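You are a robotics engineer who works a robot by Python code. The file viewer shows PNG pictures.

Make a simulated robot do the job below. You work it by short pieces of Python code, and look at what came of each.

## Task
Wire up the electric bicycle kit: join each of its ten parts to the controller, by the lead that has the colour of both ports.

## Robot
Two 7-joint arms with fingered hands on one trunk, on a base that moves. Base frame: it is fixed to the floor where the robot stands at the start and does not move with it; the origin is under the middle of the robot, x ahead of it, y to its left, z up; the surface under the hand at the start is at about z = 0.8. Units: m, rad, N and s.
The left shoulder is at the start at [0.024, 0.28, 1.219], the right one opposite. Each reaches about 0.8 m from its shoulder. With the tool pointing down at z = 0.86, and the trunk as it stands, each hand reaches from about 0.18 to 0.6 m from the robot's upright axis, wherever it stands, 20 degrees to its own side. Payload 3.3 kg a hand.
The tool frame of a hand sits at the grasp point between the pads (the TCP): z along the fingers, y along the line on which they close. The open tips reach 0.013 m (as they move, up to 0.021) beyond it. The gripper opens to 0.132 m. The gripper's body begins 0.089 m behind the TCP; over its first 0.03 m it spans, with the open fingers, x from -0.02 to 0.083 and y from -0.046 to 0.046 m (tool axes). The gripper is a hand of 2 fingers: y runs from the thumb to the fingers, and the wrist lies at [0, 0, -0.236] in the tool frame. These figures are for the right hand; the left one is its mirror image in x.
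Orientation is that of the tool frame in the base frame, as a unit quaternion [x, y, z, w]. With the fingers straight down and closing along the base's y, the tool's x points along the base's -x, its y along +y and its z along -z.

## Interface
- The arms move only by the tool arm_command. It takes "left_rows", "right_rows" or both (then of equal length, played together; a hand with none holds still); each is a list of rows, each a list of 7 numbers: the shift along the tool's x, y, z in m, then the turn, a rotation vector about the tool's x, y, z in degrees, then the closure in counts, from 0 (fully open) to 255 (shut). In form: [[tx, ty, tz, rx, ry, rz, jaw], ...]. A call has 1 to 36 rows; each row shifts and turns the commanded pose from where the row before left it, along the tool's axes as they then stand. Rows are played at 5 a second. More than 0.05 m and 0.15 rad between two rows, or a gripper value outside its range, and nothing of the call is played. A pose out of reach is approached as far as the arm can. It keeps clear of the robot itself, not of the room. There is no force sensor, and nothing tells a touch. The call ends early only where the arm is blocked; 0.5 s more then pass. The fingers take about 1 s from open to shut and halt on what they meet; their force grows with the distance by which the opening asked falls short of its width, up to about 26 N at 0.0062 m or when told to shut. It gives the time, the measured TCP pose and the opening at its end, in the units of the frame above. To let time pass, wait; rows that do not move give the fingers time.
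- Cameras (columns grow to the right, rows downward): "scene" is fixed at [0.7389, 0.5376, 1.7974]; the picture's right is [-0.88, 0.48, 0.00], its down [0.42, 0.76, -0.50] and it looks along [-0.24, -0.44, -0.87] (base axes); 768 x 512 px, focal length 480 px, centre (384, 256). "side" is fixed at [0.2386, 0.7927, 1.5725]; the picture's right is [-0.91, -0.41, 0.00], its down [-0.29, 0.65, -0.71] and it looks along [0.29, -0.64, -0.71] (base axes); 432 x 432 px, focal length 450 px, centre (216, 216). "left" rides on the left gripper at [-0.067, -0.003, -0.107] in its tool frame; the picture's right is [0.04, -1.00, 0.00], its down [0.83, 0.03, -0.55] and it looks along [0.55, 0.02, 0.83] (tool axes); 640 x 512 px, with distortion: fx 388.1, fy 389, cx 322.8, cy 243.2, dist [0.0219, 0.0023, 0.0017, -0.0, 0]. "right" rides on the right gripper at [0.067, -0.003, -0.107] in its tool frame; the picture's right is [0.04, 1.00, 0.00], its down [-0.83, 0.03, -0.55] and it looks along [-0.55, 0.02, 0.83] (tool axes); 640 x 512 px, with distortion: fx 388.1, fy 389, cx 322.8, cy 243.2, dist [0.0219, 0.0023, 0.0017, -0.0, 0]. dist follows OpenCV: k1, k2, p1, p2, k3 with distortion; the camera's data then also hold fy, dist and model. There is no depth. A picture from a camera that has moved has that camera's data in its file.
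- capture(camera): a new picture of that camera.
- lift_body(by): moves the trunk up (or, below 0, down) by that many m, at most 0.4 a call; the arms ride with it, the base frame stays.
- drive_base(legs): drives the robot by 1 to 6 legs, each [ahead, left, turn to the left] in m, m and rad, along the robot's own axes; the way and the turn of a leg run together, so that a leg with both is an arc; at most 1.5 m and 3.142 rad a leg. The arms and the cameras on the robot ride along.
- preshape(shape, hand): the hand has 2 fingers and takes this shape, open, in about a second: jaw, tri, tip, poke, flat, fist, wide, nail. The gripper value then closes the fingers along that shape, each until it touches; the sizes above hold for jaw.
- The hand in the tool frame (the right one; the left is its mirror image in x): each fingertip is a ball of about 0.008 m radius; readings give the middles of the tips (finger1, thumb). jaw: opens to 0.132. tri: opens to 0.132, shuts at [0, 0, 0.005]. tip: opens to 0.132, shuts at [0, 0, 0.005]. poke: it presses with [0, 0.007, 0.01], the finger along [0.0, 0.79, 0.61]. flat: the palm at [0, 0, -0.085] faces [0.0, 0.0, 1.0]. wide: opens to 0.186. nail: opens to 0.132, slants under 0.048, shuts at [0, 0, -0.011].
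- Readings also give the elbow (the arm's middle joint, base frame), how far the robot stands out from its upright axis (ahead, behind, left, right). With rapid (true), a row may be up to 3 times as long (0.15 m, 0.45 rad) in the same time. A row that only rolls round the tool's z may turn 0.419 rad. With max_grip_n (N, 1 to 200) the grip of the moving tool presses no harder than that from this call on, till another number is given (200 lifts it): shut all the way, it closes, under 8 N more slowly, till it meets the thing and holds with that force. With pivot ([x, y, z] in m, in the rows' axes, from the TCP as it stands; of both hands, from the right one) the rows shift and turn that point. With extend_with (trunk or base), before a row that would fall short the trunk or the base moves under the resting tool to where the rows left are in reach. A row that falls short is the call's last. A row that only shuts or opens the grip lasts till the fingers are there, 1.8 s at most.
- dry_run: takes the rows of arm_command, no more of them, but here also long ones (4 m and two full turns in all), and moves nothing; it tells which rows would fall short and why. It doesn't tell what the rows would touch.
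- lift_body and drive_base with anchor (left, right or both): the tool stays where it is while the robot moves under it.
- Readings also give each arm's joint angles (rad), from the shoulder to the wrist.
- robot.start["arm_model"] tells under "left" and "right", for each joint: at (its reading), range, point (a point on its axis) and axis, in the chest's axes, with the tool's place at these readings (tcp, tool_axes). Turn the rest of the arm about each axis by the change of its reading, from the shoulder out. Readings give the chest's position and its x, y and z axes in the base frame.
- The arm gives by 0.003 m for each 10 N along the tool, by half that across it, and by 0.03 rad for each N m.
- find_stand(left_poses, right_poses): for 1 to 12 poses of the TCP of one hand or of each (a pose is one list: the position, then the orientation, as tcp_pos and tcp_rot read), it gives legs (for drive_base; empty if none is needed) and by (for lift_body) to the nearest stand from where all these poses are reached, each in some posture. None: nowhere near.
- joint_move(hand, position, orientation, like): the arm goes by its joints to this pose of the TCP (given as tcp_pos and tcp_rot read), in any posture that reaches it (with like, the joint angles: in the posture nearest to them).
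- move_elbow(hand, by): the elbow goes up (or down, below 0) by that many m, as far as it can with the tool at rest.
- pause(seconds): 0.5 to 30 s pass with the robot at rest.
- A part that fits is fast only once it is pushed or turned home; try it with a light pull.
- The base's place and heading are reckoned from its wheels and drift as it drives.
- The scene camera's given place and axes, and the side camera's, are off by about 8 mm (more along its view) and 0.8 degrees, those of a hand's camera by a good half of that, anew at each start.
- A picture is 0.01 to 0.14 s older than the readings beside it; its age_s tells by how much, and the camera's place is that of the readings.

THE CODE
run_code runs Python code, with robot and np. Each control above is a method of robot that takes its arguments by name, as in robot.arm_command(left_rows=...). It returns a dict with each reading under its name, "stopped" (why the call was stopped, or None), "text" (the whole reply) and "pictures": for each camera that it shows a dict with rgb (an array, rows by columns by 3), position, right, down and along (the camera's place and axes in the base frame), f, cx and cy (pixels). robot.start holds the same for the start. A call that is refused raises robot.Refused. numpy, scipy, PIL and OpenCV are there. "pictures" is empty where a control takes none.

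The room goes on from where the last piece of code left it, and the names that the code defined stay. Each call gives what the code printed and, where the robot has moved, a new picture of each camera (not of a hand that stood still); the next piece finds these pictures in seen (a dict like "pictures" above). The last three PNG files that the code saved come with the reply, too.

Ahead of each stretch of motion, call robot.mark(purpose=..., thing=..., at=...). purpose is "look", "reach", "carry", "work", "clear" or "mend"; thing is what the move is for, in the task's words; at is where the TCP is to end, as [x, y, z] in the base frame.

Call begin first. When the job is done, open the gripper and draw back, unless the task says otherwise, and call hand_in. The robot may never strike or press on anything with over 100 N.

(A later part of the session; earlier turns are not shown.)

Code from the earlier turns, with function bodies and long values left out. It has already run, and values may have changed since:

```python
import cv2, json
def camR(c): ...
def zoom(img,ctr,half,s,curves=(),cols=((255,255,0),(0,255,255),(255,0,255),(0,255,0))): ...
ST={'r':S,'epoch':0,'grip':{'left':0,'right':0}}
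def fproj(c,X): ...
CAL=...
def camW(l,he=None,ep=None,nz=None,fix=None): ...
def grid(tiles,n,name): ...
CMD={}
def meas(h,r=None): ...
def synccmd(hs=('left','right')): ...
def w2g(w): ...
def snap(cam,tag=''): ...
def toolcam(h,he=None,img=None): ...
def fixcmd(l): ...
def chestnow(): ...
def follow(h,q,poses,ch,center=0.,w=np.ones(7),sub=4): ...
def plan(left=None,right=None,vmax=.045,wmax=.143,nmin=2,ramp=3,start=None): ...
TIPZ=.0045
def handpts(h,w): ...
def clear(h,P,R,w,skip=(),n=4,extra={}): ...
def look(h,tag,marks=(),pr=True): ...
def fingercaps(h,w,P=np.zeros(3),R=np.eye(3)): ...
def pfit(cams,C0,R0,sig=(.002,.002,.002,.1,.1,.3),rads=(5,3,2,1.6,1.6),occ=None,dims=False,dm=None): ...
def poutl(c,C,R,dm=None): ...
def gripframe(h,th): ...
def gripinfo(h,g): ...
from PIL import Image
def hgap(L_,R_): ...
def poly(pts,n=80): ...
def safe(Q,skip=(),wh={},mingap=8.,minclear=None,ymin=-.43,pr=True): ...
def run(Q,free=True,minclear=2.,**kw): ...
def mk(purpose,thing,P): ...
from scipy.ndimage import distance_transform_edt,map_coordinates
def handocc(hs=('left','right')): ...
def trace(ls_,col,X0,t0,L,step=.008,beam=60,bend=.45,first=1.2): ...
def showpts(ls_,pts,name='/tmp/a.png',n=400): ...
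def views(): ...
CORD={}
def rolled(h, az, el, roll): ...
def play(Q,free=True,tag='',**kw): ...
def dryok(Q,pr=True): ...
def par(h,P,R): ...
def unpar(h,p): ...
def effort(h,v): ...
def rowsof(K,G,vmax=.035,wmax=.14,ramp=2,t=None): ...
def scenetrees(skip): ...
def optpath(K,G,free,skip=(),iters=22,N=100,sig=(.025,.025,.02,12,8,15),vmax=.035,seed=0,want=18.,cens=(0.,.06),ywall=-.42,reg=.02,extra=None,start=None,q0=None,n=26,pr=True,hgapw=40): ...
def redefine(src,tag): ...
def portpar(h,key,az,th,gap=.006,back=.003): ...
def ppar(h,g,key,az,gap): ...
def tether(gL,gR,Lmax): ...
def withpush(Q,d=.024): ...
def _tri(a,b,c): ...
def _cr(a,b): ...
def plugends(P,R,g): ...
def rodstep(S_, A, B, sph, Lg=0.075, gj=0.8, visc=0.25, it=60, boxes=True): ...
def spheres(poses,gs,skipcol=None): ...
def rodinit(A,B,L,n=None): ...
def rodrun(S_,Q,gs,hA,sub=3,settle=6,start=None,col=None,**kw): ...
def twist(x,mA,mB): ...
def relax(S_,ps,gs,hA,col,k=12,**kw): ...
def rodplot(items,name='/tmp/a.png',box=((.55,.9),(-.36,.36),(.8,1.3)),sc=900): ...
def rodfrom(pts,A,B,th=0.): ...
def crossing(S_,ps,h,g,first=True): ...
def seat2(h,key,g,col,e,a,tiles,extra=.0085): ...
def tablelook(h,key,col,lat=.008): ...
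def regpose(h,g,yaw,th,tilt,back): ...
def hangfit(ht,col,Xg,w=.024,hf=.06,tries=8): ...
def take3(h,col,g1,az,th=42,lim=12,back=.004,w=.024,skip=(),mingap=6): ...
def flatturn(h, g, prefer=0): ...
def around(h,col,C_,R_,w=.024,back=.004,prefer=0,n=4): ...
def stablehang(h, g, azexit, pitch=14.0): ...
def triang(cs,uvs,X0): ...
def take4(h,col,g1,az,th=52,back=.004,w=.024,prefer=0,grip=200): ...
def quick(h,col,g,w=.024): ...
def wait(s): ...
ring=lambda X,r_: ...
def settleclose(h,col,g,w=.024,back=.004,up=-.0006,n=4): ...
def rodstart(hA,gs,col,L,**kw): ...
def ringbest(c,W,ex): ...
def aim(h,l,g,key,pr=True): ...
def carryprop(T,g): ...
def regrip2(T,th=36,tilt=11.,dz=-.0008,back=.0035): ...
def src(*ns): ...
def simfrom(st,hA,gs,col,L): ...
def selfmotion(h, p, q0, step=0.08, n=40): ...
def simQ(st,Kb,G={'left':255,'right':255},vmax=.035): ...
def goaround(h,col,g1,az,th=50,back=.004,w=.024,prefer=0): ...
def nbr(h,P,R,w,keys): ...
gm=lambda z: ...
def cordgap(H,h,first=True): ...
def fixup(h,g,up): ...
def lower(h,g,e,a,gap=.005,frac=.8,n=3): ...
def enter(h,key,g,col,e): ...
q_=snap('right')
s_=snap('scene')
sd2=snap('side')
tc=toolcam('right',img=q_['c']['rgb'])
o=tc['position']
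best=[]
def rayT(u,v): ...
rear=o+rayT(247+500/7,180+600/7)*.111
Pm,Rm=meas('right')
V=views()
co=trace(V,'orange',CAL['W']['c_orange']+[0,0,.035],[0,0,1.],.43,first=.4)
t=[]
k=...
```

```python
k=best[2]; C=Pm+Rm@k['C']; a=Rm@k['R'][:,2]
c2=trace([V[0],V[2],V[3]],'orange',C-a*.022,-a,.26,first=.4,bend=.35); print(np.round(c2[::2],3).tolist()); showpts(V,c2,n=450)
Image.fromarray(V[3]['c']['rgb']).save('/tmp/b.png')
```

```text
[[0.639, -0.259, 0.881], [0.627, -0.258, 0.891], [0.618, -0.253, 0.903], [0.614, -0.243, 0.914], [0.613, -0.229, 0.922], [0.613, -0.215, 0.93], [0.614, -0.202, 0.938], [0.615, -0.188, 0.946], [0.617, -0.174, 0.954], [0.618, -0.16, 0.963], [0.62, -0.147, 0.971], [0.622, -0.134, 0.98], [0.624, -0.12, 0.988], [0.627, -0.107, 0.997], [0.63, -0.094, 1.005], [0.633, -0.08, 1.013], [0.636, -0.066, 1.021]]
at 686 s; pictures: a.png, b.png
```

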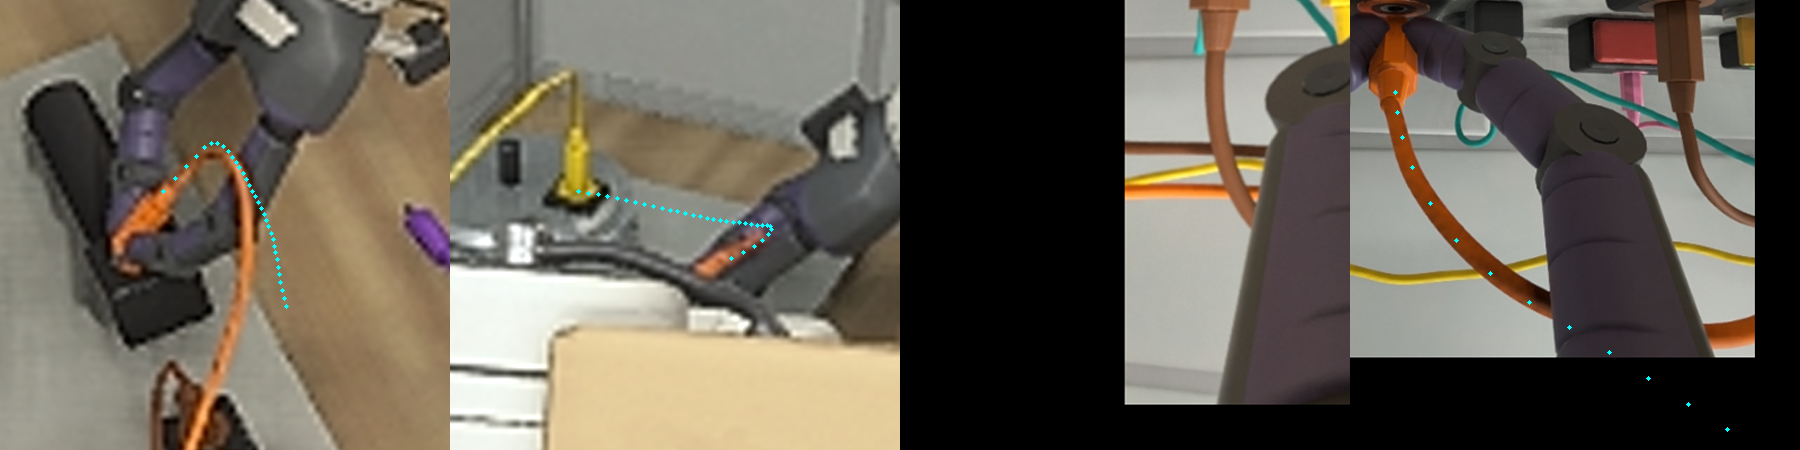

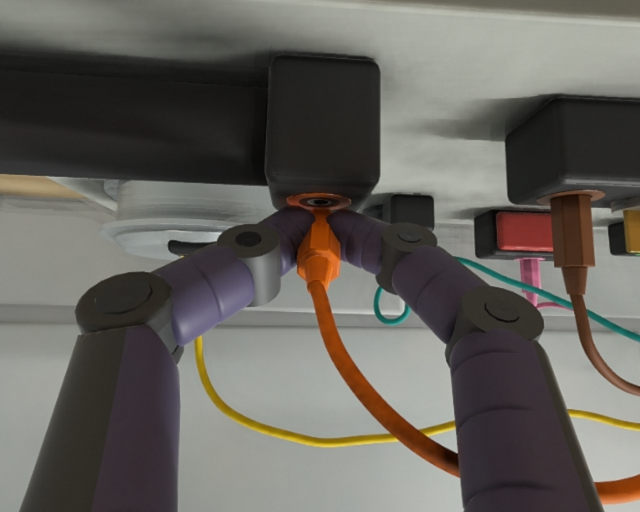

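```python
from scipy.optimize import least_squares
from scipy.interpolate import CubicSpline
def omask(c):
    h=cv2.cvtColor(c['rgb'],cv2.COLOR_RGB2HSV).astype(int); return (h[...,0]>=7)&(h[...,0]<=16)&(h[...,1]>(150 if c['rgb'].shape[1]==768 else 190))&(h[...,2]>(185 if c['rgb'].shape[1]==768 else 125))
def splinefit(ls_,init,e0,e1,L,maskf,nk=11):
    cs=[camW(l) for l in ls_]; ds=[]
    for c in cs:
        m=maskf(c).astype(np.uint8); ds.append(cv2.distanceTransform(1-m,cv2.DIST_L2,5)-cv2.distanceTransform(m,cv2.DIST_L2,5))
    oc=handocc(); s=np.linspace(0,1,nk); K0=poly(np.array(init),nk); u=np.linspace(0,1,70)
    def cur(x): return CubicSpline(s,np.vstack([e0[0],x.reshape(-1,3),e1[0]]),bc_type=((1,np.array(e0[1])*L),(1,-np.array(e1[1])*L)))(u)
    def vis(X):
        o=[]
        for c in cs:
            p=fproj(c,X); H,W_=c['rgb'].shape[:2]; dep=(X-c['position'])@c['along']; ok=(p[:,0]>2)&(p[:,0]<W_-3)&(p[:,1]>2)&(p[:,1]<H-3)&(dep>.03)
            v=X-c['position']; Ln=np.linalg.norm(v,axis=1); v/=Ln[:,None]; q=oc[:,:3]-c['position']; al=v@q.T; hid=((np.sqrt(np.maximum((q**2).sum(1)-al**2,0))<oc[:,3]+.002)&(al<Ln[:,None])&(al>oc[:,3])).any(1); o.append(ok&~hid)
        return o
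    x=K0[1:-1].ravel()
    for it in range(5):
        vs=vis(cur(x))
        def res(x):
            X=cur(x); r=[]
            for c,d,ok in zip(cs,ds,vs):
                p=fproj(c,X); dep=np.abs((X-c['position'])@c['along']); r.append(ok*np.maximum(map_coordinates(d,[p[:,1],p[:,0]],order=1,mode='nearest')*dep/c['f']+.0012,0)*1e3)
            sg=np.linalg.norm(np.diff(X,axis=0),axis=1); r.append((sg-L/69)*3e3); r.append(np.diff(X,2,axis=0).ravel()*1.2e3); return np.concatenate(r)
        x=least_squares(res,x,loss='soft_l1',f_scale=2.,x_scale=.005,diff_step=None,max_nfev=40).x
    return cur(x)
init=[C-a*.022,[.622,-.245,.905],[.63,-.20,.925],[.655,-.15,.93],[.69,-.09,.935],[.709,-.039,.943],[.707,.008,.945],[.688,.047,.928],[.671,.063,.887]]
co=splinefit([V[0],V[2],V[3]],init,(C-a*.022,-a),(CAL['W']['c_orange']+[0,0,.035],[0,0,1.]),.425,omask); print(np.round(co[::3],3).tolist(),np.linalg.norm(np.diff(co,axis=0),axis=1).sum()); showpts([V[0],V[2],V[3]],co,n=600)
```

```text
[[0.639, -0.259, 0.881], [0.636, -0.254, 0.894], [0.642, -0.242, 0.908], [0.639, -0.226, 0.916], [0.628, -0.21, 0.919], [0.622, -0.193, 0.923], [0.624, -0.175, 0.926], [0.633, -0.159, 0.928], [0.644, -0.145, 0.927], [0.656, -0.131, 0.925], [0.667, -0.117, 0.924], [0.678, -0.102, 0.926], [0.689, -0.088, 0.929], [0.698, -0.073, 0.933], [0.705, -0.057, 0.936], [0.71, -0.04, 0.939], [0.712, -0.022, 0.942], [0.71, -0.004, 0.944], [0.705, 0.013, 0.944], [0.698, 0.029, 0.939], [0.691, 0.043, 0.93], [0.682, 0.053, 0.917], [0.674, 0.061, 0.904], [0.671, 0.063, 0.887]] 0.4180039640624059
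at 686 s; pictures: a.png
```

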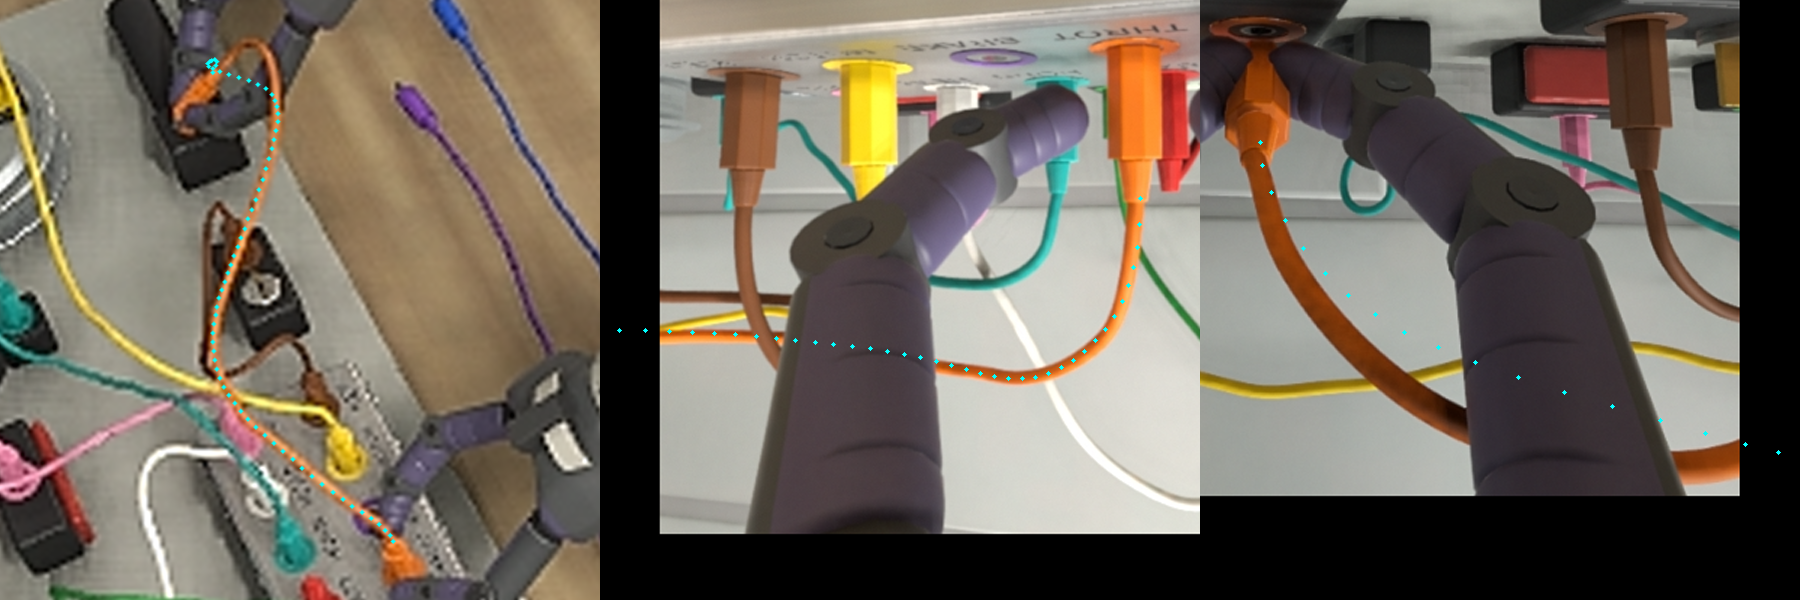

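```python
init=[C-a*.022,[.627,-.258,.891],[.619,-.253,.902],[.616,-.24,.913],[.618,-.215,.922],[.625,-.185,.927],[.644,-.145,.929],[.678,-.102,.928],[.705,-.057,.936],[.712,-.022,.942],[.705,.013,.944],[.691,.043,.93],[.671,.063,.887]]
co=splinefit([V[0],V[2],V[3]],init,(C-a*.022,-a),(CAL['W']['c_orange']+[0,0,.035],[0,0,1.]),.425,omask,nk=17); print(np.round(co[::3],3).tolist(),np.linalg.norm(np.diff(co,axis=0),axis=1).sum()); showpts([V[0],V[2],V[3]],co,n=600)
print(np.round(CORD['brown'][::2],3).tolist())
```

```text
[[0.639, -0.259, 0.881], [0.638, -0.254, 0.894], [0.642, -0.242, 0.906], [0.635, -0.226, 0.912], [0.622, -0.211, 0.915], [0.618, -0.197, 0.923], [0.623, -0.181, 0.931], [0.629, -0.164, 0.933], [0.639, -0.148, 0.932], [0.651, -0.135, 0.928], [0.664, -0.122, 0.923], [0.675, -0.108, 0.923], [0.685, -0.093, 0.928], [0.694, -0.078, 0.932], [0.704, -0.062, 0.933], [0.71, -0.045, 0.937], [0.712, -0.027, 0.942], [0.711, -0.009, 0.945], [0.707, 0.009, 0.944], [0.699, 0.026, 0.94], [0.692, 0.041, 0.932], [0.684, 0.051, 0.919], [0.676, 0.059, 0.904], [0.671, 0.063, 0.887]] 0.42365101183464327
[[0.671, -0.045, 0.887], [0.67, -0.045, 0.903], [0.671, -0.043, 0.919], [0.676, -0.038, 0.933], [0.687, -0.033, 0.942], [0.702, -0.031, 0.945], [0.714, -0.037, 0.939], [0.718, -0.048, 0.931], [0.714, -0.063, 0.926], [0.707, -0.077, 0.924], [0.7, -0.091, 0.921], [0.693, -0.106, 0.92], [0.688, -0.12, 0.919], [0.682, -0.135, 0.915], [0.678, -0.148, 0.907], [0.674, -0.157, 0.898], [0.668, -0.163, 0.879]]
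at 686 s; pictures: a.png
```

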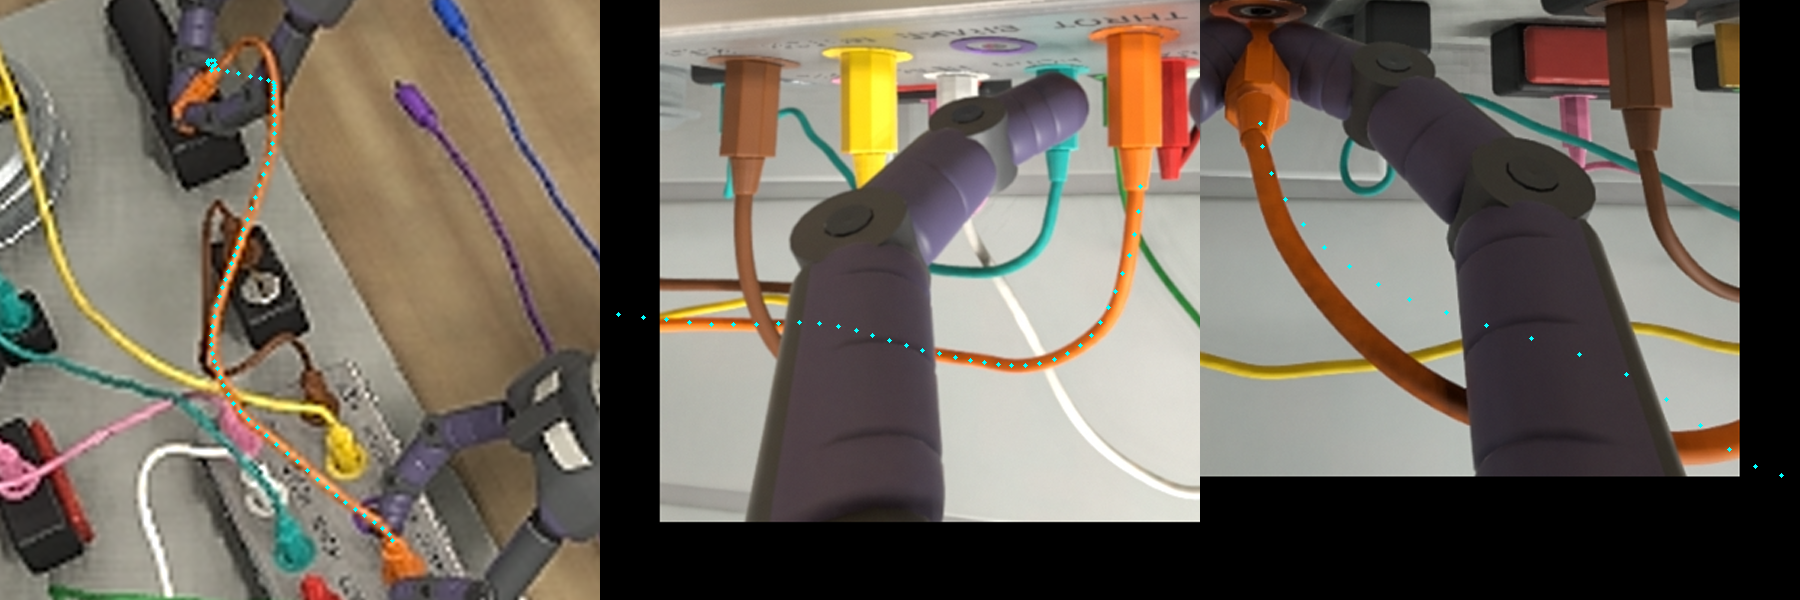

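```python
co2=np.vstack([c2[:9],co[16:]]); CORD['orange']=poly(co2,54); synccmd(('left',))
Xc=np.array([.645,-.141,.930]); Rc=rolled('left',-43,18,90); print(np.round(Rc,2))
pin_=par('left',Xc-Rc[:,2]*TIPZ,Rc); pre=par('left',Xc-Rc[:,2]*(TIPZ+.035),Rc); l0=par('left',*CMD['left'])
print(hgap((*unpar('left',pin_),.028),(*meas('right'),.004)),clear('left',*unpar('left',pin_),.028))
KL=np.array([l0+[-.018,.004,.006,0,0,0],[.618,.05,.905,-20,32,170],[.60,-.04,.935,-35,24,125],pre])
Q,Kb=optpath({'left':KL},{'left':[w2g(.024),w2g(.025),w2g(.028),w2g(.028)]},{'left':[1,2]},iters=14,reg=.3,cens=(0.,.03))
safe(Q); Pn,Rn=unpar('left',pin_); print(dryok({'left':Q['left']+[(Pn,Rn,w2g(.028))]}))
```

```text
[[ 0.68  0.23  0.7 ]
 [ 0.73 -0.21 -0.65]
 [-0.    0.95 -0.31]]
(67.5, 'tball', 'fmid') [(27.5, 'p_brown.cord', 'tnail'), (37.1, 'p_brown.rel', 'tnail'), (37.9, 'key', 'tnail'), (43.9, 'p_brown', 'tnail')]
left end q [1.24, -0.0, -2.06, 1.72, 0.44, -0.87, 1.29] elbow [0.46, 0.29, 1.1] min y 0.288 margin 0.40
   clearance 3.3 (mid 21.4) body 0.057
   gap 94 {'leftlen': 1.8, 't': 1.1}
cost 14.8 -> 3.0 9 s
left [[0.65, 0.069, 0.877, -12.0, 36.0, 179.0], [0.621, 0.047, 0.904, -20.0, 34.0, 167.0], [0.603, -0.042, 0.935, -36.0, 27.0, 124.0], [0.618, -0.115, 0.942, -43.0, 18.0, 90.0]]
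left n13 margin 0.38(q2) end [1.28, -0.02, -2.11, 1.72, 0.45, -0.88, 1.35] elbow y 0.28..0.32 z>1.11 clear ((6.1, 'c_orange', 'fball'), 0)
arm gap 0.110 hand gap ((91.3, 'tnail', 'fmid'), 12)
True
at 686 s; pictures: scene, side
```

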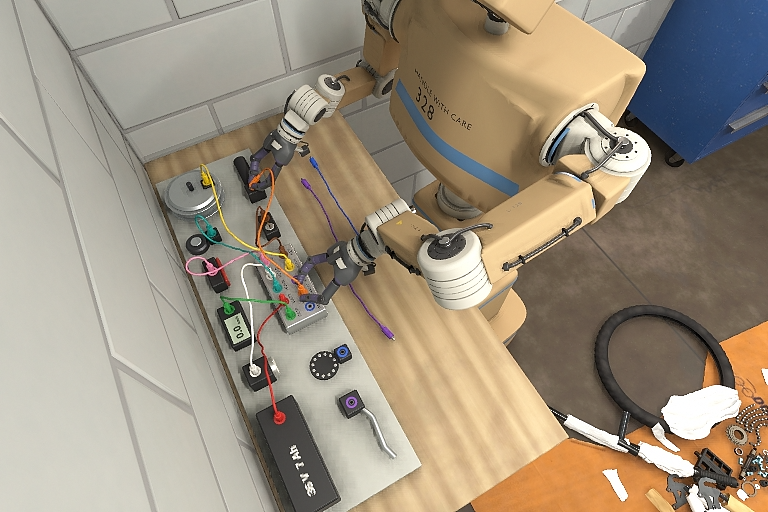

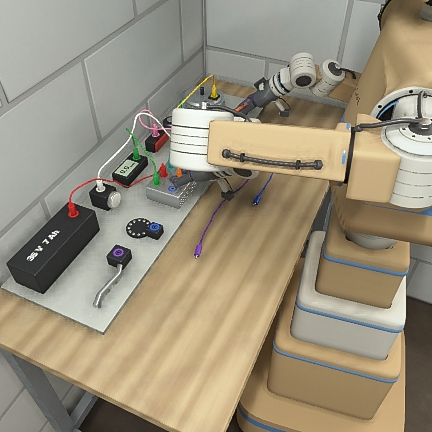

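```python
mk('mend','orange lead',pin_[:3]); run(Q,pr=False)
V=views(); init=np.vstack([c2[:9],co[16:]])
cm=splinefit([V[0],V[2],V[3]],init,(C-a*.022,-a),(CAL['W']['c_orange']+[0,0,.035],[0,0,1.]),.425,omask,nk=14); print(np.round(cm[::3],3).tolist()); showpts([V[0],V[2]],cm[:45],n=800)
```

```text
left meas-cmd mm [-0.1 -0.8  1.2] mrad [-0.4 -2.8 -4.8] w 0.0294 q [1.39, -0.09, -2.22, 1.72, 0.47, -0.93, 1.49]
[[0.639, -0.259, 0.881], [0.636, -0.255, 0.894], [0.642, -0.243, 0.907], [0.642, -0.229, 0.917], [0.634, -0.213, 0.922], [0.624, -0.198, 0.923], [0.622, -0.181, 0.925], [0.629, -0.164, 0.926], [0.641, -0.148, 0.924], [0.653, -0.133, 0.924], [0.664, -0.119, 0.926], [0.674, -0.104, 0.929], [0.684, -0.09, 0.93], [0.695, -0.075, 0.932], [0.704, -0.06, 0.935], [0.709, -0.043, 0.939], [0.711, -0.026, 0.943], [0.711, -0.008, 0.945], [0.707, 0.01, 0.945], [0.699, 0.026, 0.94], [0.691, 0.041, 0.931], [0.684, 0.053, 0.919], [0.675, 0.061, 0.904], [0.671, 0.063, 0.887]]
at 689 s; pictures: scene, left, side, a.png
```

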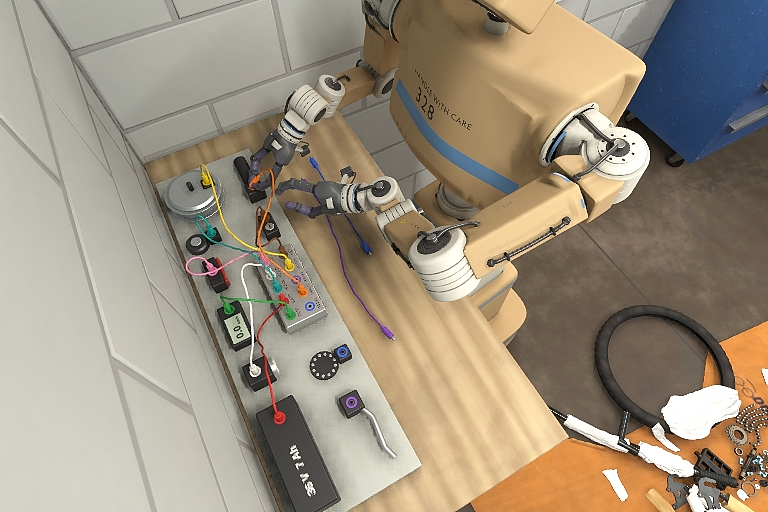

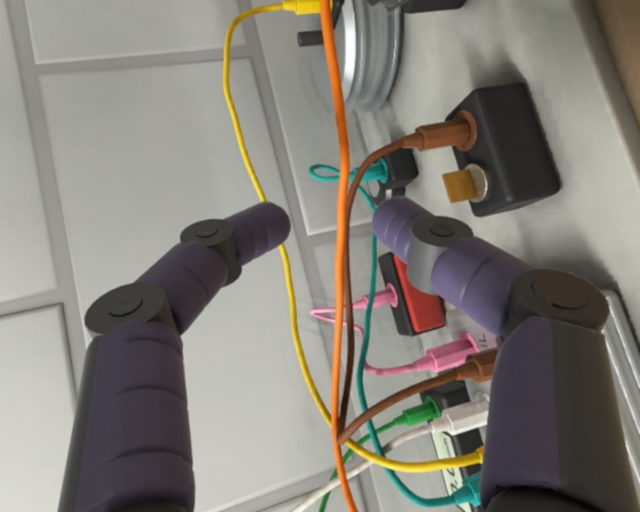

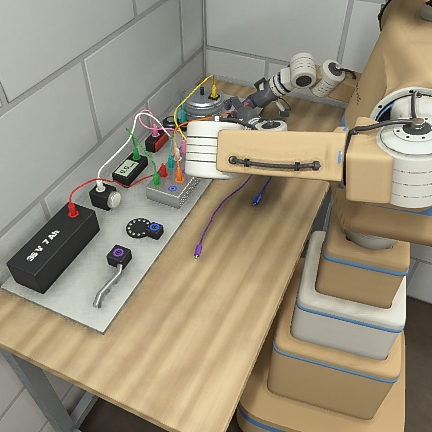

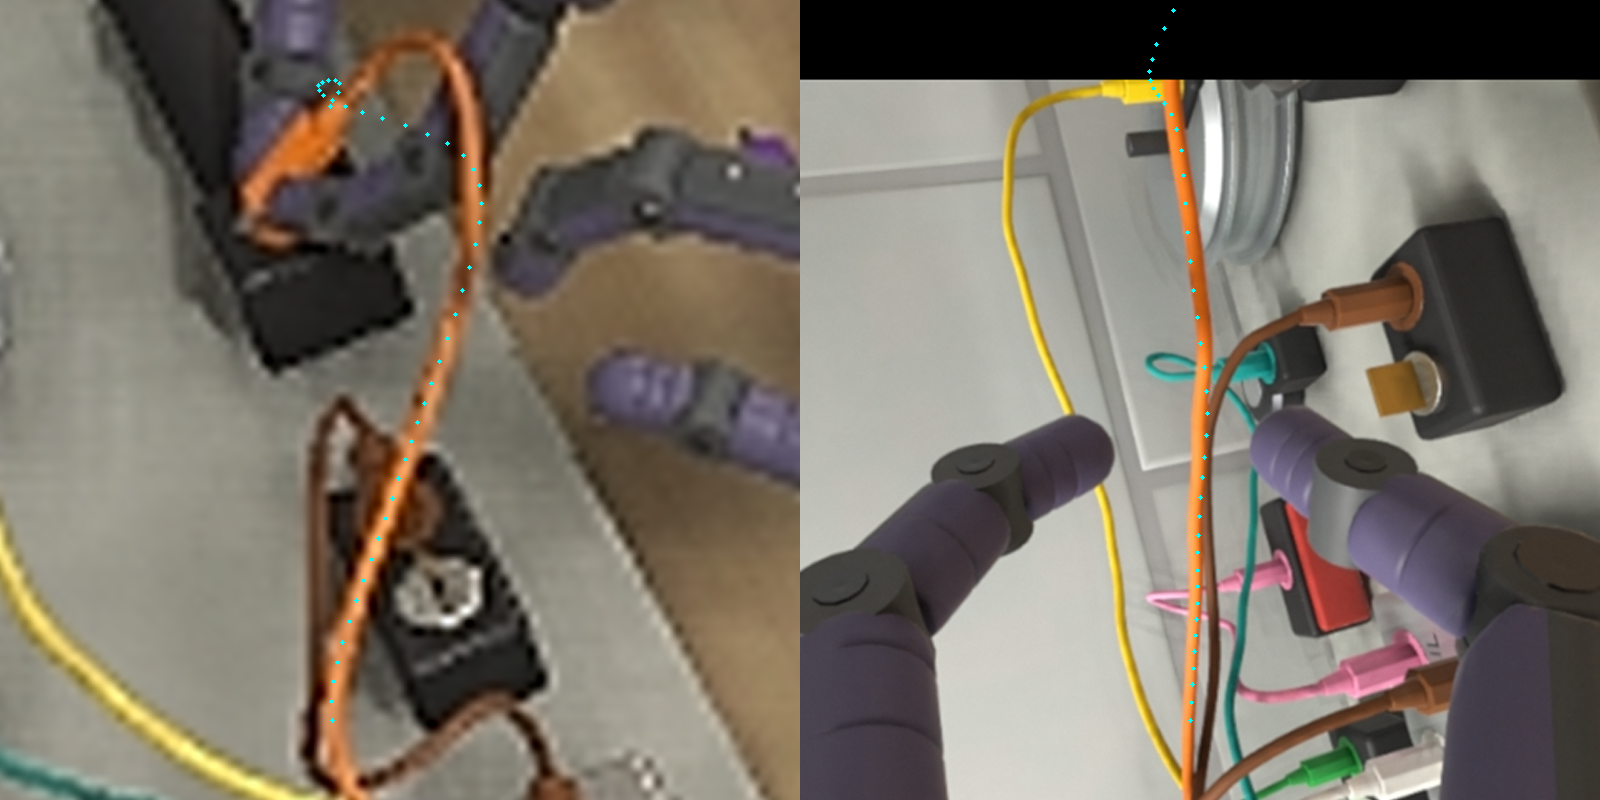

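```python
l=V[2]; fixcmd(l); P,R=CMD['left']; cc=poly(cm,400); ct=(cc-P)@R; i=np.argmin(np.abs(ct[100:250,0]))+100; Xc=cc[i]; tg=cc[i-12]-cc[i+12]; tg/=np.linalg.norm(tg); print(np.round(Xc,4),np.round(ct[i],4),np.round(R.T@tg,2))
Pn=Xc-R@[0,-.0005,TIPZ-.001]; gc=w2g(.024)
Q=plan(left=[(Pn,R,gc)],vmax=.016,ramp=1); run(Q,free=False,pr=False)
q_=snap('left'); s_=snap('scene'); tc=toolcam('left',img=q_['c']['rgb']); m=omask(tc)
for v in(150,190,230,270,310):
    row=q_['c']['rgb'][v,305:360].astype(float); sat=row[:,0]-row[:,2]; w=np.clip((sat-20)/(sat.max()-20),0,1); print(v,'u %.1f width %.1f'%(305+(w*np.arange(55)).sum()/w.sum(),(w>.5).sum()))
Image.fromarray(np.hstack([zoom(q_['c']['rgb'],(330,228),(70,60),6),zoom(s_['c']['rgb'],(270,212),(24,24),15)])).save('/tmp/a.png')
```

```text
left vis-cmd mm [0.3 0.1 0.7] mrad [ 2.8 -3.3 -4.3]
[ 0.646  -0.1428  0.9238] [-0.0005 -0.0067  0.0433] [-1.    0.08  0.06]
left meas-cmd mm [-1.4 -1.1 -1.2] mrad [-2.9 -2.4 -0.5] w 0.0231 q [1.31, -0.15, -2.17, 1.51, 0.38, -0.81, 1.53]
150 u 324.3 width 12.0
190 u 330.1 width 11.0
230 u 333.3 width 10.0
270 u 329.5 width 10.0
310 u 328.9 width 10.0
at 690 s; pictures: scene, left, side, a.png
```

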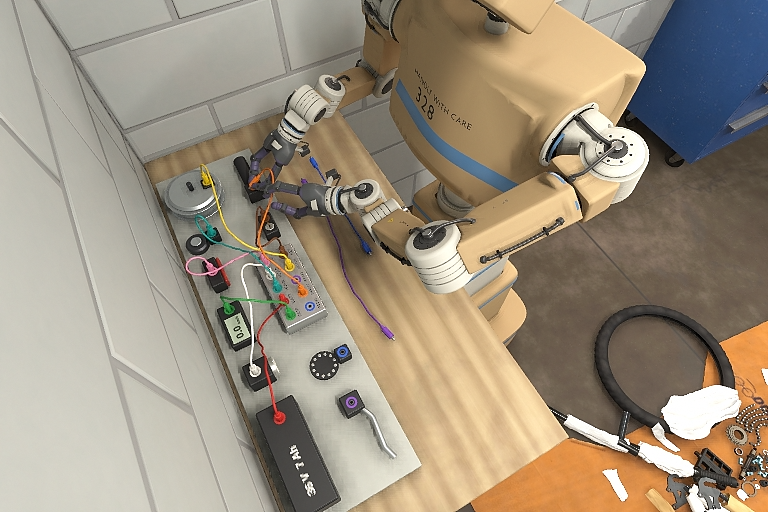

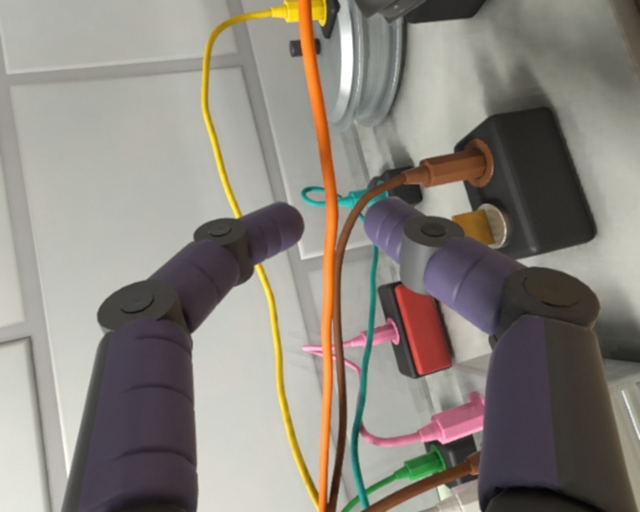

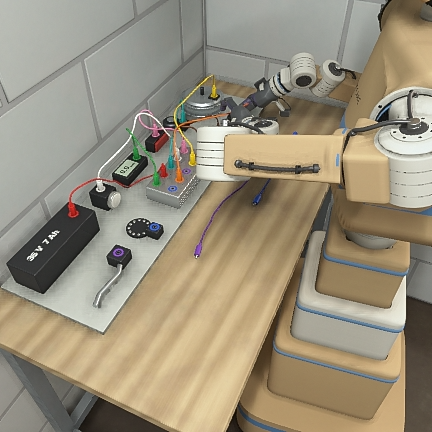

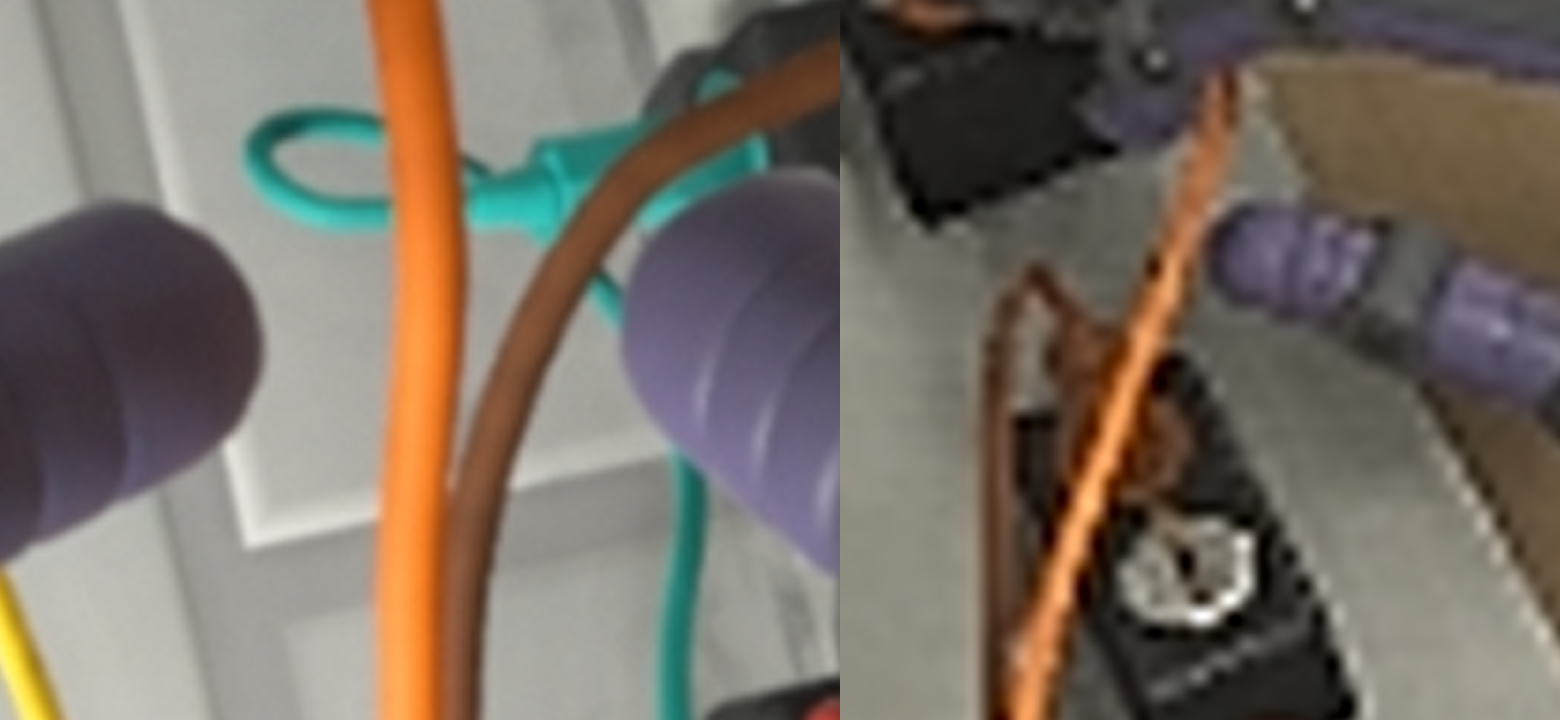

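```python
P,R=CMD['left']; play({'left':[(P,R,w2g(.014)),(P,R,w2g(.007)),(P,R,255.)]},free=False,max_grip_n=12); print(ST['r']['left_fingertips'])
q_=snap('left'); s_=snap('scene'); r_=snap('right')
Image.fromarray(np.hstack([zoom(q_['c']['rgb'],(330,228),(50,60),6),zoom(s_['c']['rgb'],(270,212),(24,24),15),zoom(r_['c']['rgb'],(322,245),(50,60),6)])).save('/tmp/a.png')
```

```text
left meas-cmd mm [-1.5 -1.  -1.2] mrad [-2.9 -2.4 -0.5] w 0.0004 q [1.31, -0.15, -2.17, 1.51, 0.38, -0.81, 1.53]
[[-0.0003, 0.0098, 0.0067], [-0.0005, -0.0071, 0.0066]]
at 692 s; pictures: scene, left, side, a.png
```

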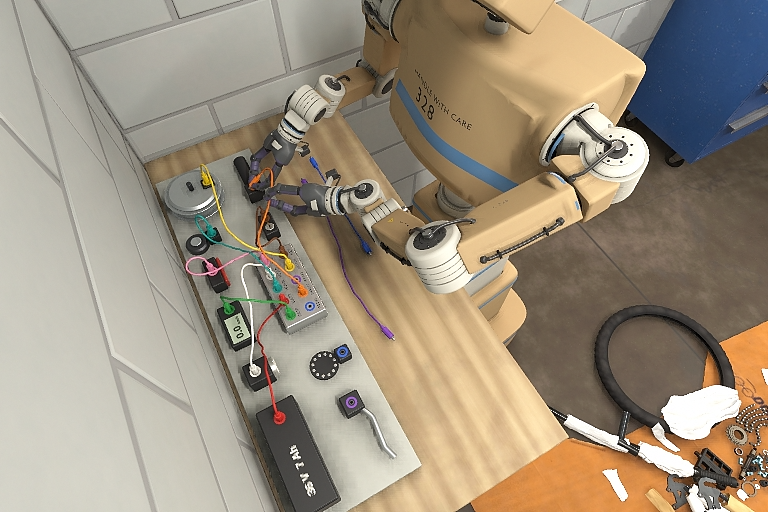

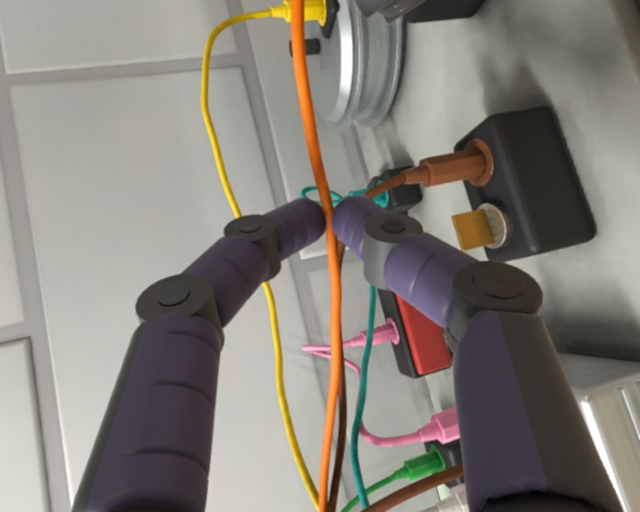

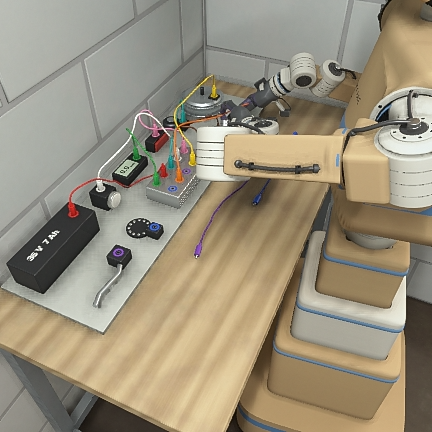

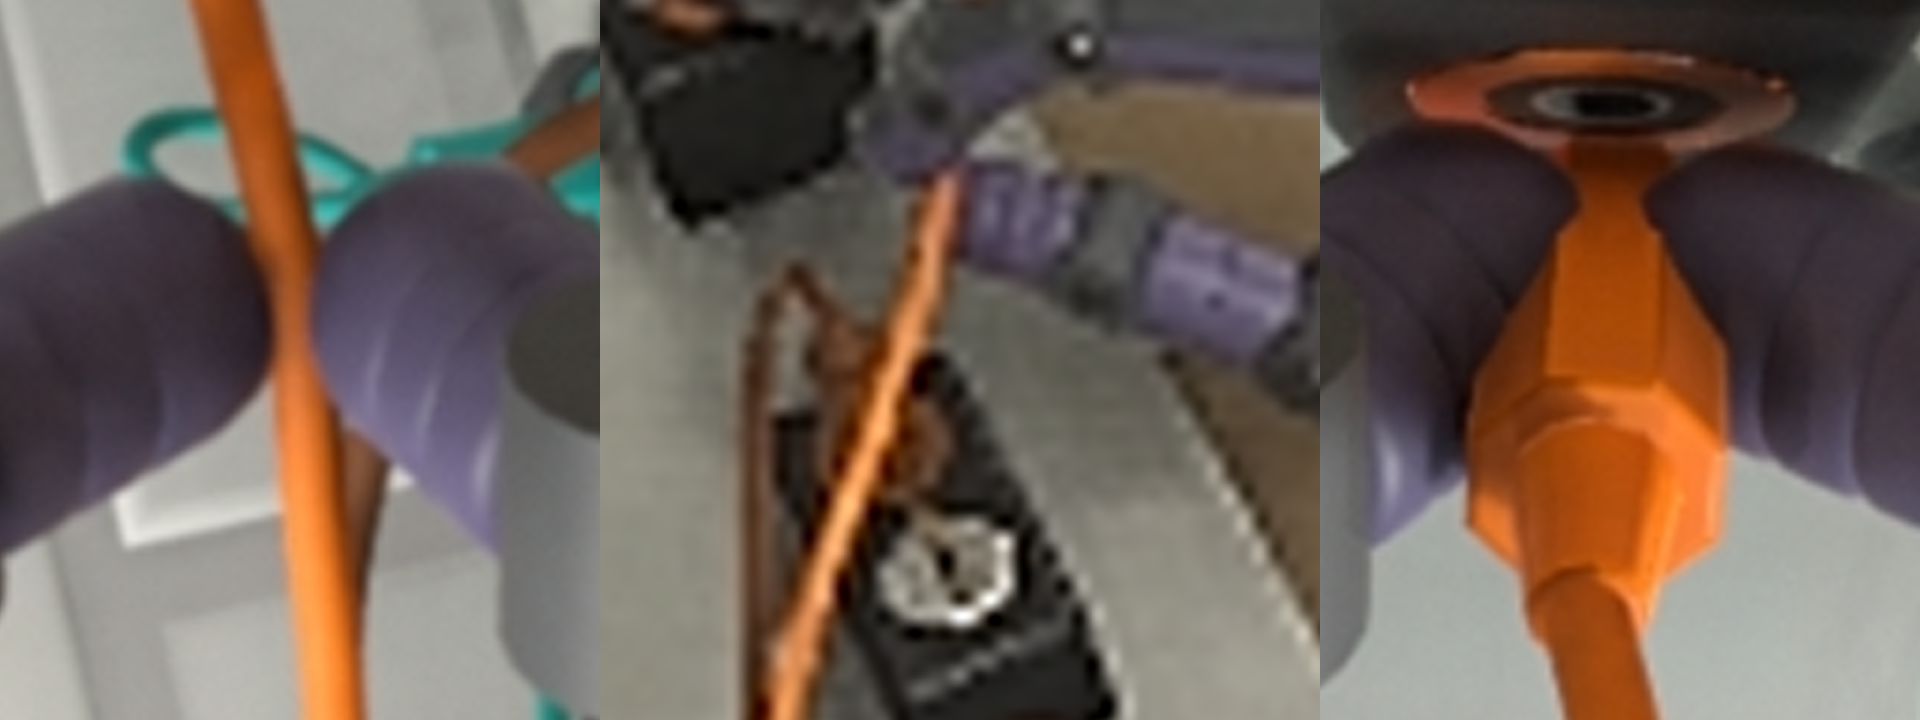

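```python
CORD.pop('orange',None); synccmd(); l0=par('left',*CMD['left']); r0=par('right',*CMD['right']); topO=CAL['W']['c_orange']+[0,0,.035]
def teth2(V_):
    a_=V_['left'][0]+V_['left'][1]@np.array([0,0,TIPZ]); b=V_['right'][0]+V_['right'][1]@np.array([0,0,-.027]); d=np.linalg.norm(a_-b,axis=-1); d2=np.linalg.norm(a_-topO,axis=-1)
    return 5000*((np.maximum(d-.138,0)**2).sum(1)+(np.maximum(d2-.213,0)**2).sum(1))
KL=np.array([l0+[-.002,.008,.022,1,0,3],[.634,-.105,.985,-40,17,104],[.622,-.06,1.02,-35,16,120],[.613,-.02,1.038,-30,15,134],[.61,.0,1.042,-28,15,140]])
KR=np.array([r0+[0,.003,.016,2.5,-2,0],[.652,-.215,.908,17,28,179],[.626,-.155,.912,32,25,182],[.60,-.07,.902,42,32,180],[.596,-.022,.896,45,38,180]])
Q,Kb=optpath({'left':KL,'right':KR},{'left':255,'right':255},{'left':[1,2,3],'right':[1,2,3]},extra=teth2,iters=18,reg=.3,cens=(0.,.03),vmax=.024,skip=('throttle',))
safe(Q,ymin=-.445,wh={'left':.004,'right':.004}); print(dryok(Q))
print([int(np.linalg.norm(a_[0]+a_[1][:,2]*TIPZ-b[0]+b[1][:,2]*.027)*1e3) for a_,b in zip(Q['left'],Q['right'])],[int(np.linalg.norm(a_[0]-topO)*1e3) for a_ in Q['left']])
print(np.round(follow('right',np.array(ST['r']['right_joint angles']),Q['right'],chestnow())[:,9],2))
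```

```text
left end q [1.89, 0.01, -2.29, 2.24, 0.08, -1.4, 1.34] elbow [0.48, 0.3, 1.28] min y 0.252 margin 0.22
   clearance 26.3 (mid 37.5) body 0.036
right end q [0.18, 0.35, -0.5, 2.25, -0.86, -1.09, -0.56] elbow [0.35, -0.35, 0.94] min y -0.389 margin 0.26
   clearance 20.3 (mid 20.3) body 0.059
   gap 62 {'leftlen': 1.3, 'leftlim': 0.3, 'rightlen': 1.7, 't': 1.2}
cost 8.0 -> 4.9 15 s
left [[0.64, -0.134, 0.946, -42.0, 18.0, 93.0], [0.636, -0.115, 0.981, -40.0, 19.0, 104.0], [0.619, -0.067, 1.018, -35.0, 18.0, 119.0], [0.614, -0.028, 1.037, -29.0, 18.0, 133.0], [0.61, 0.0, 1.042, -28.0, 15.0, 140.0]]
right [[0.656, -0.253, 0.881, 6.0, 41.0, 179.0], [0.654, -0.215, 0.903, 20.0, 27.0, 177.0], [0.628, -0.144, 0.911, 32.0, 22.0, 181.0], [0.611, -0.067, 0.905, 43.0, 33.0, 178.0], [0.596, -0.022, 0.896, 45.0, 38.0, 180.0]]
left n14 margin 0.27(q2) end [1.88, 0.01, -2.27, 2.24, 0.02, -1.4, 1.38] elbow y 0.25..0.33 z>1.13 clear ((29.7, 'p_brown.cord', 'tnail'), 0)
right n14 margin 0.18(q4) end [0.16, 0.32, -0.48, 2.25, -0.88, -1.1, -0.57] elbow y -0.38..-0.35 z>0.94 clear ((6.7, 'throttle', 'tnail'), 0)
arm gap 0.076 hand gap ((61.6, 'cam', 'palm'), 13)
True
[122, 128, 127, 124, 124, 127, 129, 130, 129, 128, 128, 131, 134, 136] [209, 207, 206, 205, 201, 197, 193, 190, 188, 186, 184, 181, 179, 178]
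[-0.37 -0.36 -0.37 -0.37 -0.37 -0.37 -0.36 -0.36 -0.36 -0.37 -0.36 -0.35 -0.34 -0.33]
at 692 s; pictures: scene, side
```

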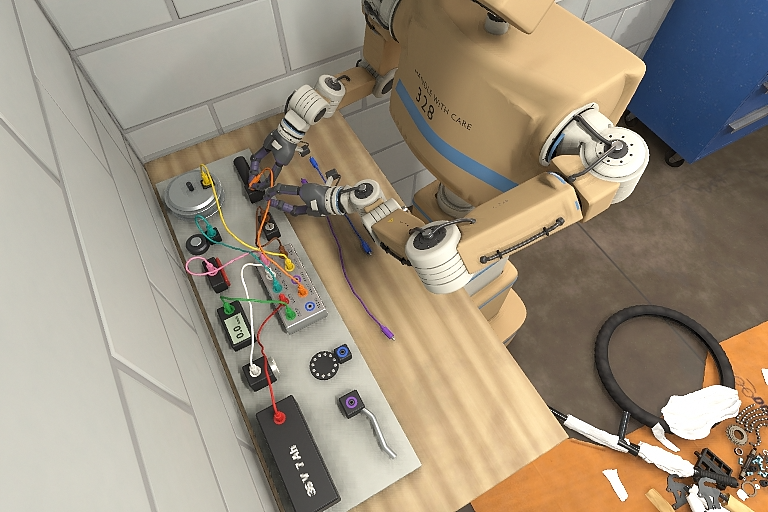

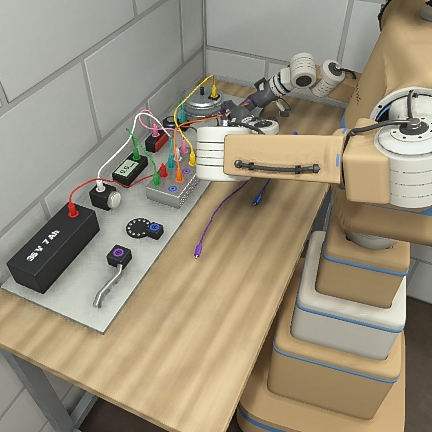

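```python
mk('mend','orange lead',Kb['right'][-1][:3]); r=play(Q); assert not r['stopped']; print(r['right_fingertips'],r['left_fingertips'])
q_=snap('right'); Image.fromarray(gm(zoom(q_['c']['rgb'],(322,245),(75,75),6))).save('/tmp/a.png')
```

```text
left meas-cmd mm [-0.   1.3  0.3] mrad [-3.3  9.8  1.4] w 0.0004 q [1.8, 0.06, -2.15, 2.25, -0.13, -1.41, 1.39]
right meas-cmd mm [-1.2 -0.3 -0.4] mrad [-0.2  6.3  1.7] w 0.0099 q [0.09, 0.23, -0.36, 2.27, -1.0, -1.11, -0.61]
[[0.0, 0.0061, 0.0025], [0.0009, -0.0098, 0.0022]] [[-0.0001, 0.0079, 0.0063], [0.0004, -0.0076, 0.0053]]
at 696 s; pictures: scene, right, left, side, a.png
```

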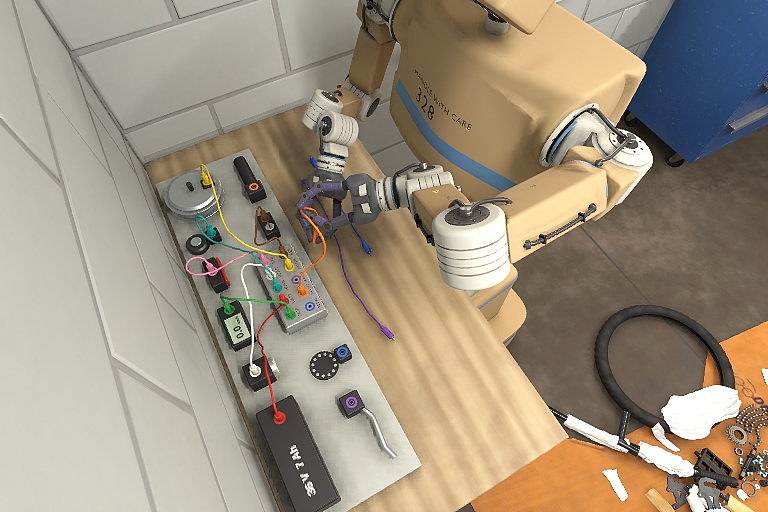

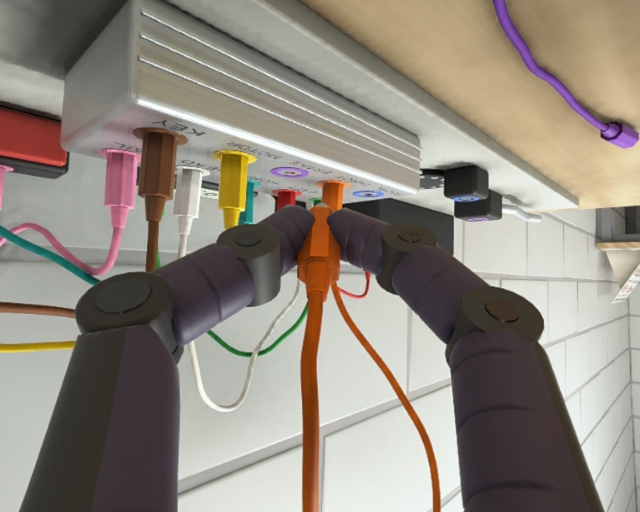

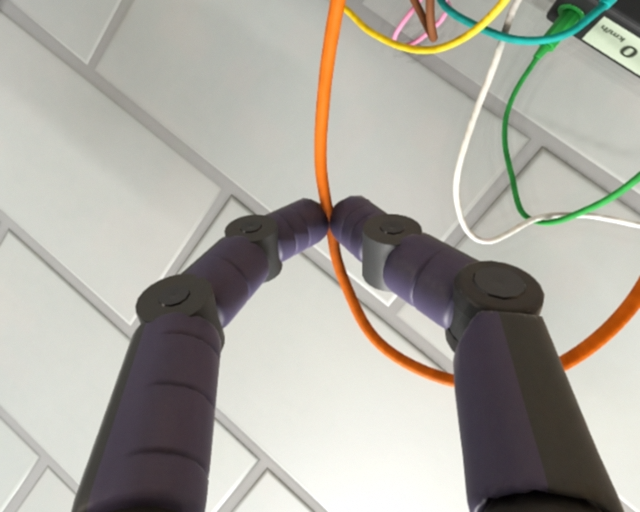

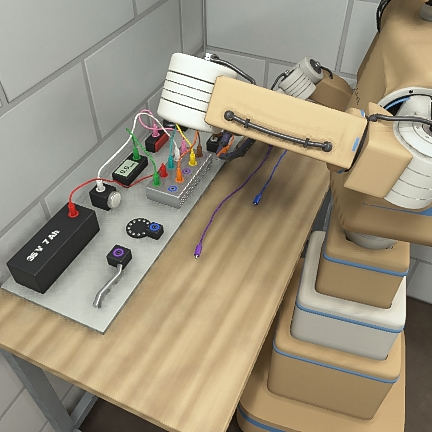

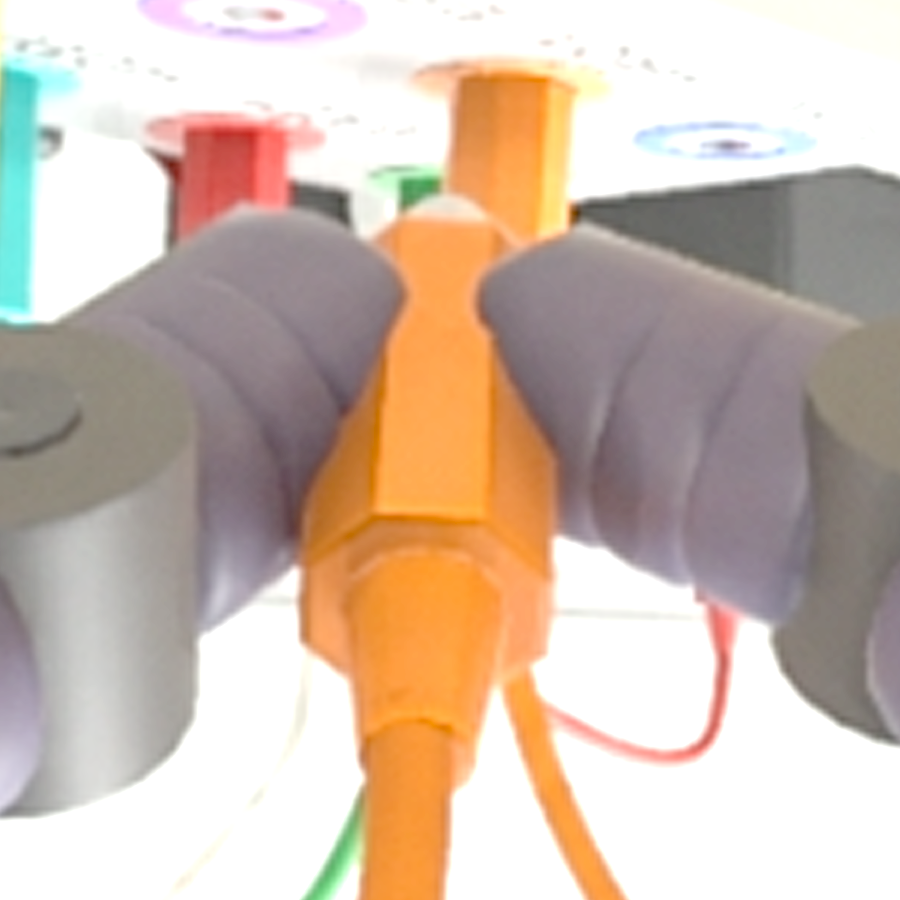

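```python
P,R=CMD['right']; play({'right':[(P,R,w2g(.016)),(P+[0,0,-.004],R,w2g(.03))]},free=False); wait(2.)
lr=look('right','v',pr=False); Image.fromarray(zoom(lr['c']['rgb'],(322,235),(130,150),3)).save('/tmp/a.png')
```

```text
right meas-cmd mm [-1.5 -1.6 -0.2] mrad [2.2 2.2 1.3] w 0.0333 q [0.07, 0.23, -0.35, 2.26, -0.95, -1.1, -0.67]
at 700 s; pictures: scene, right, side, a.png
```

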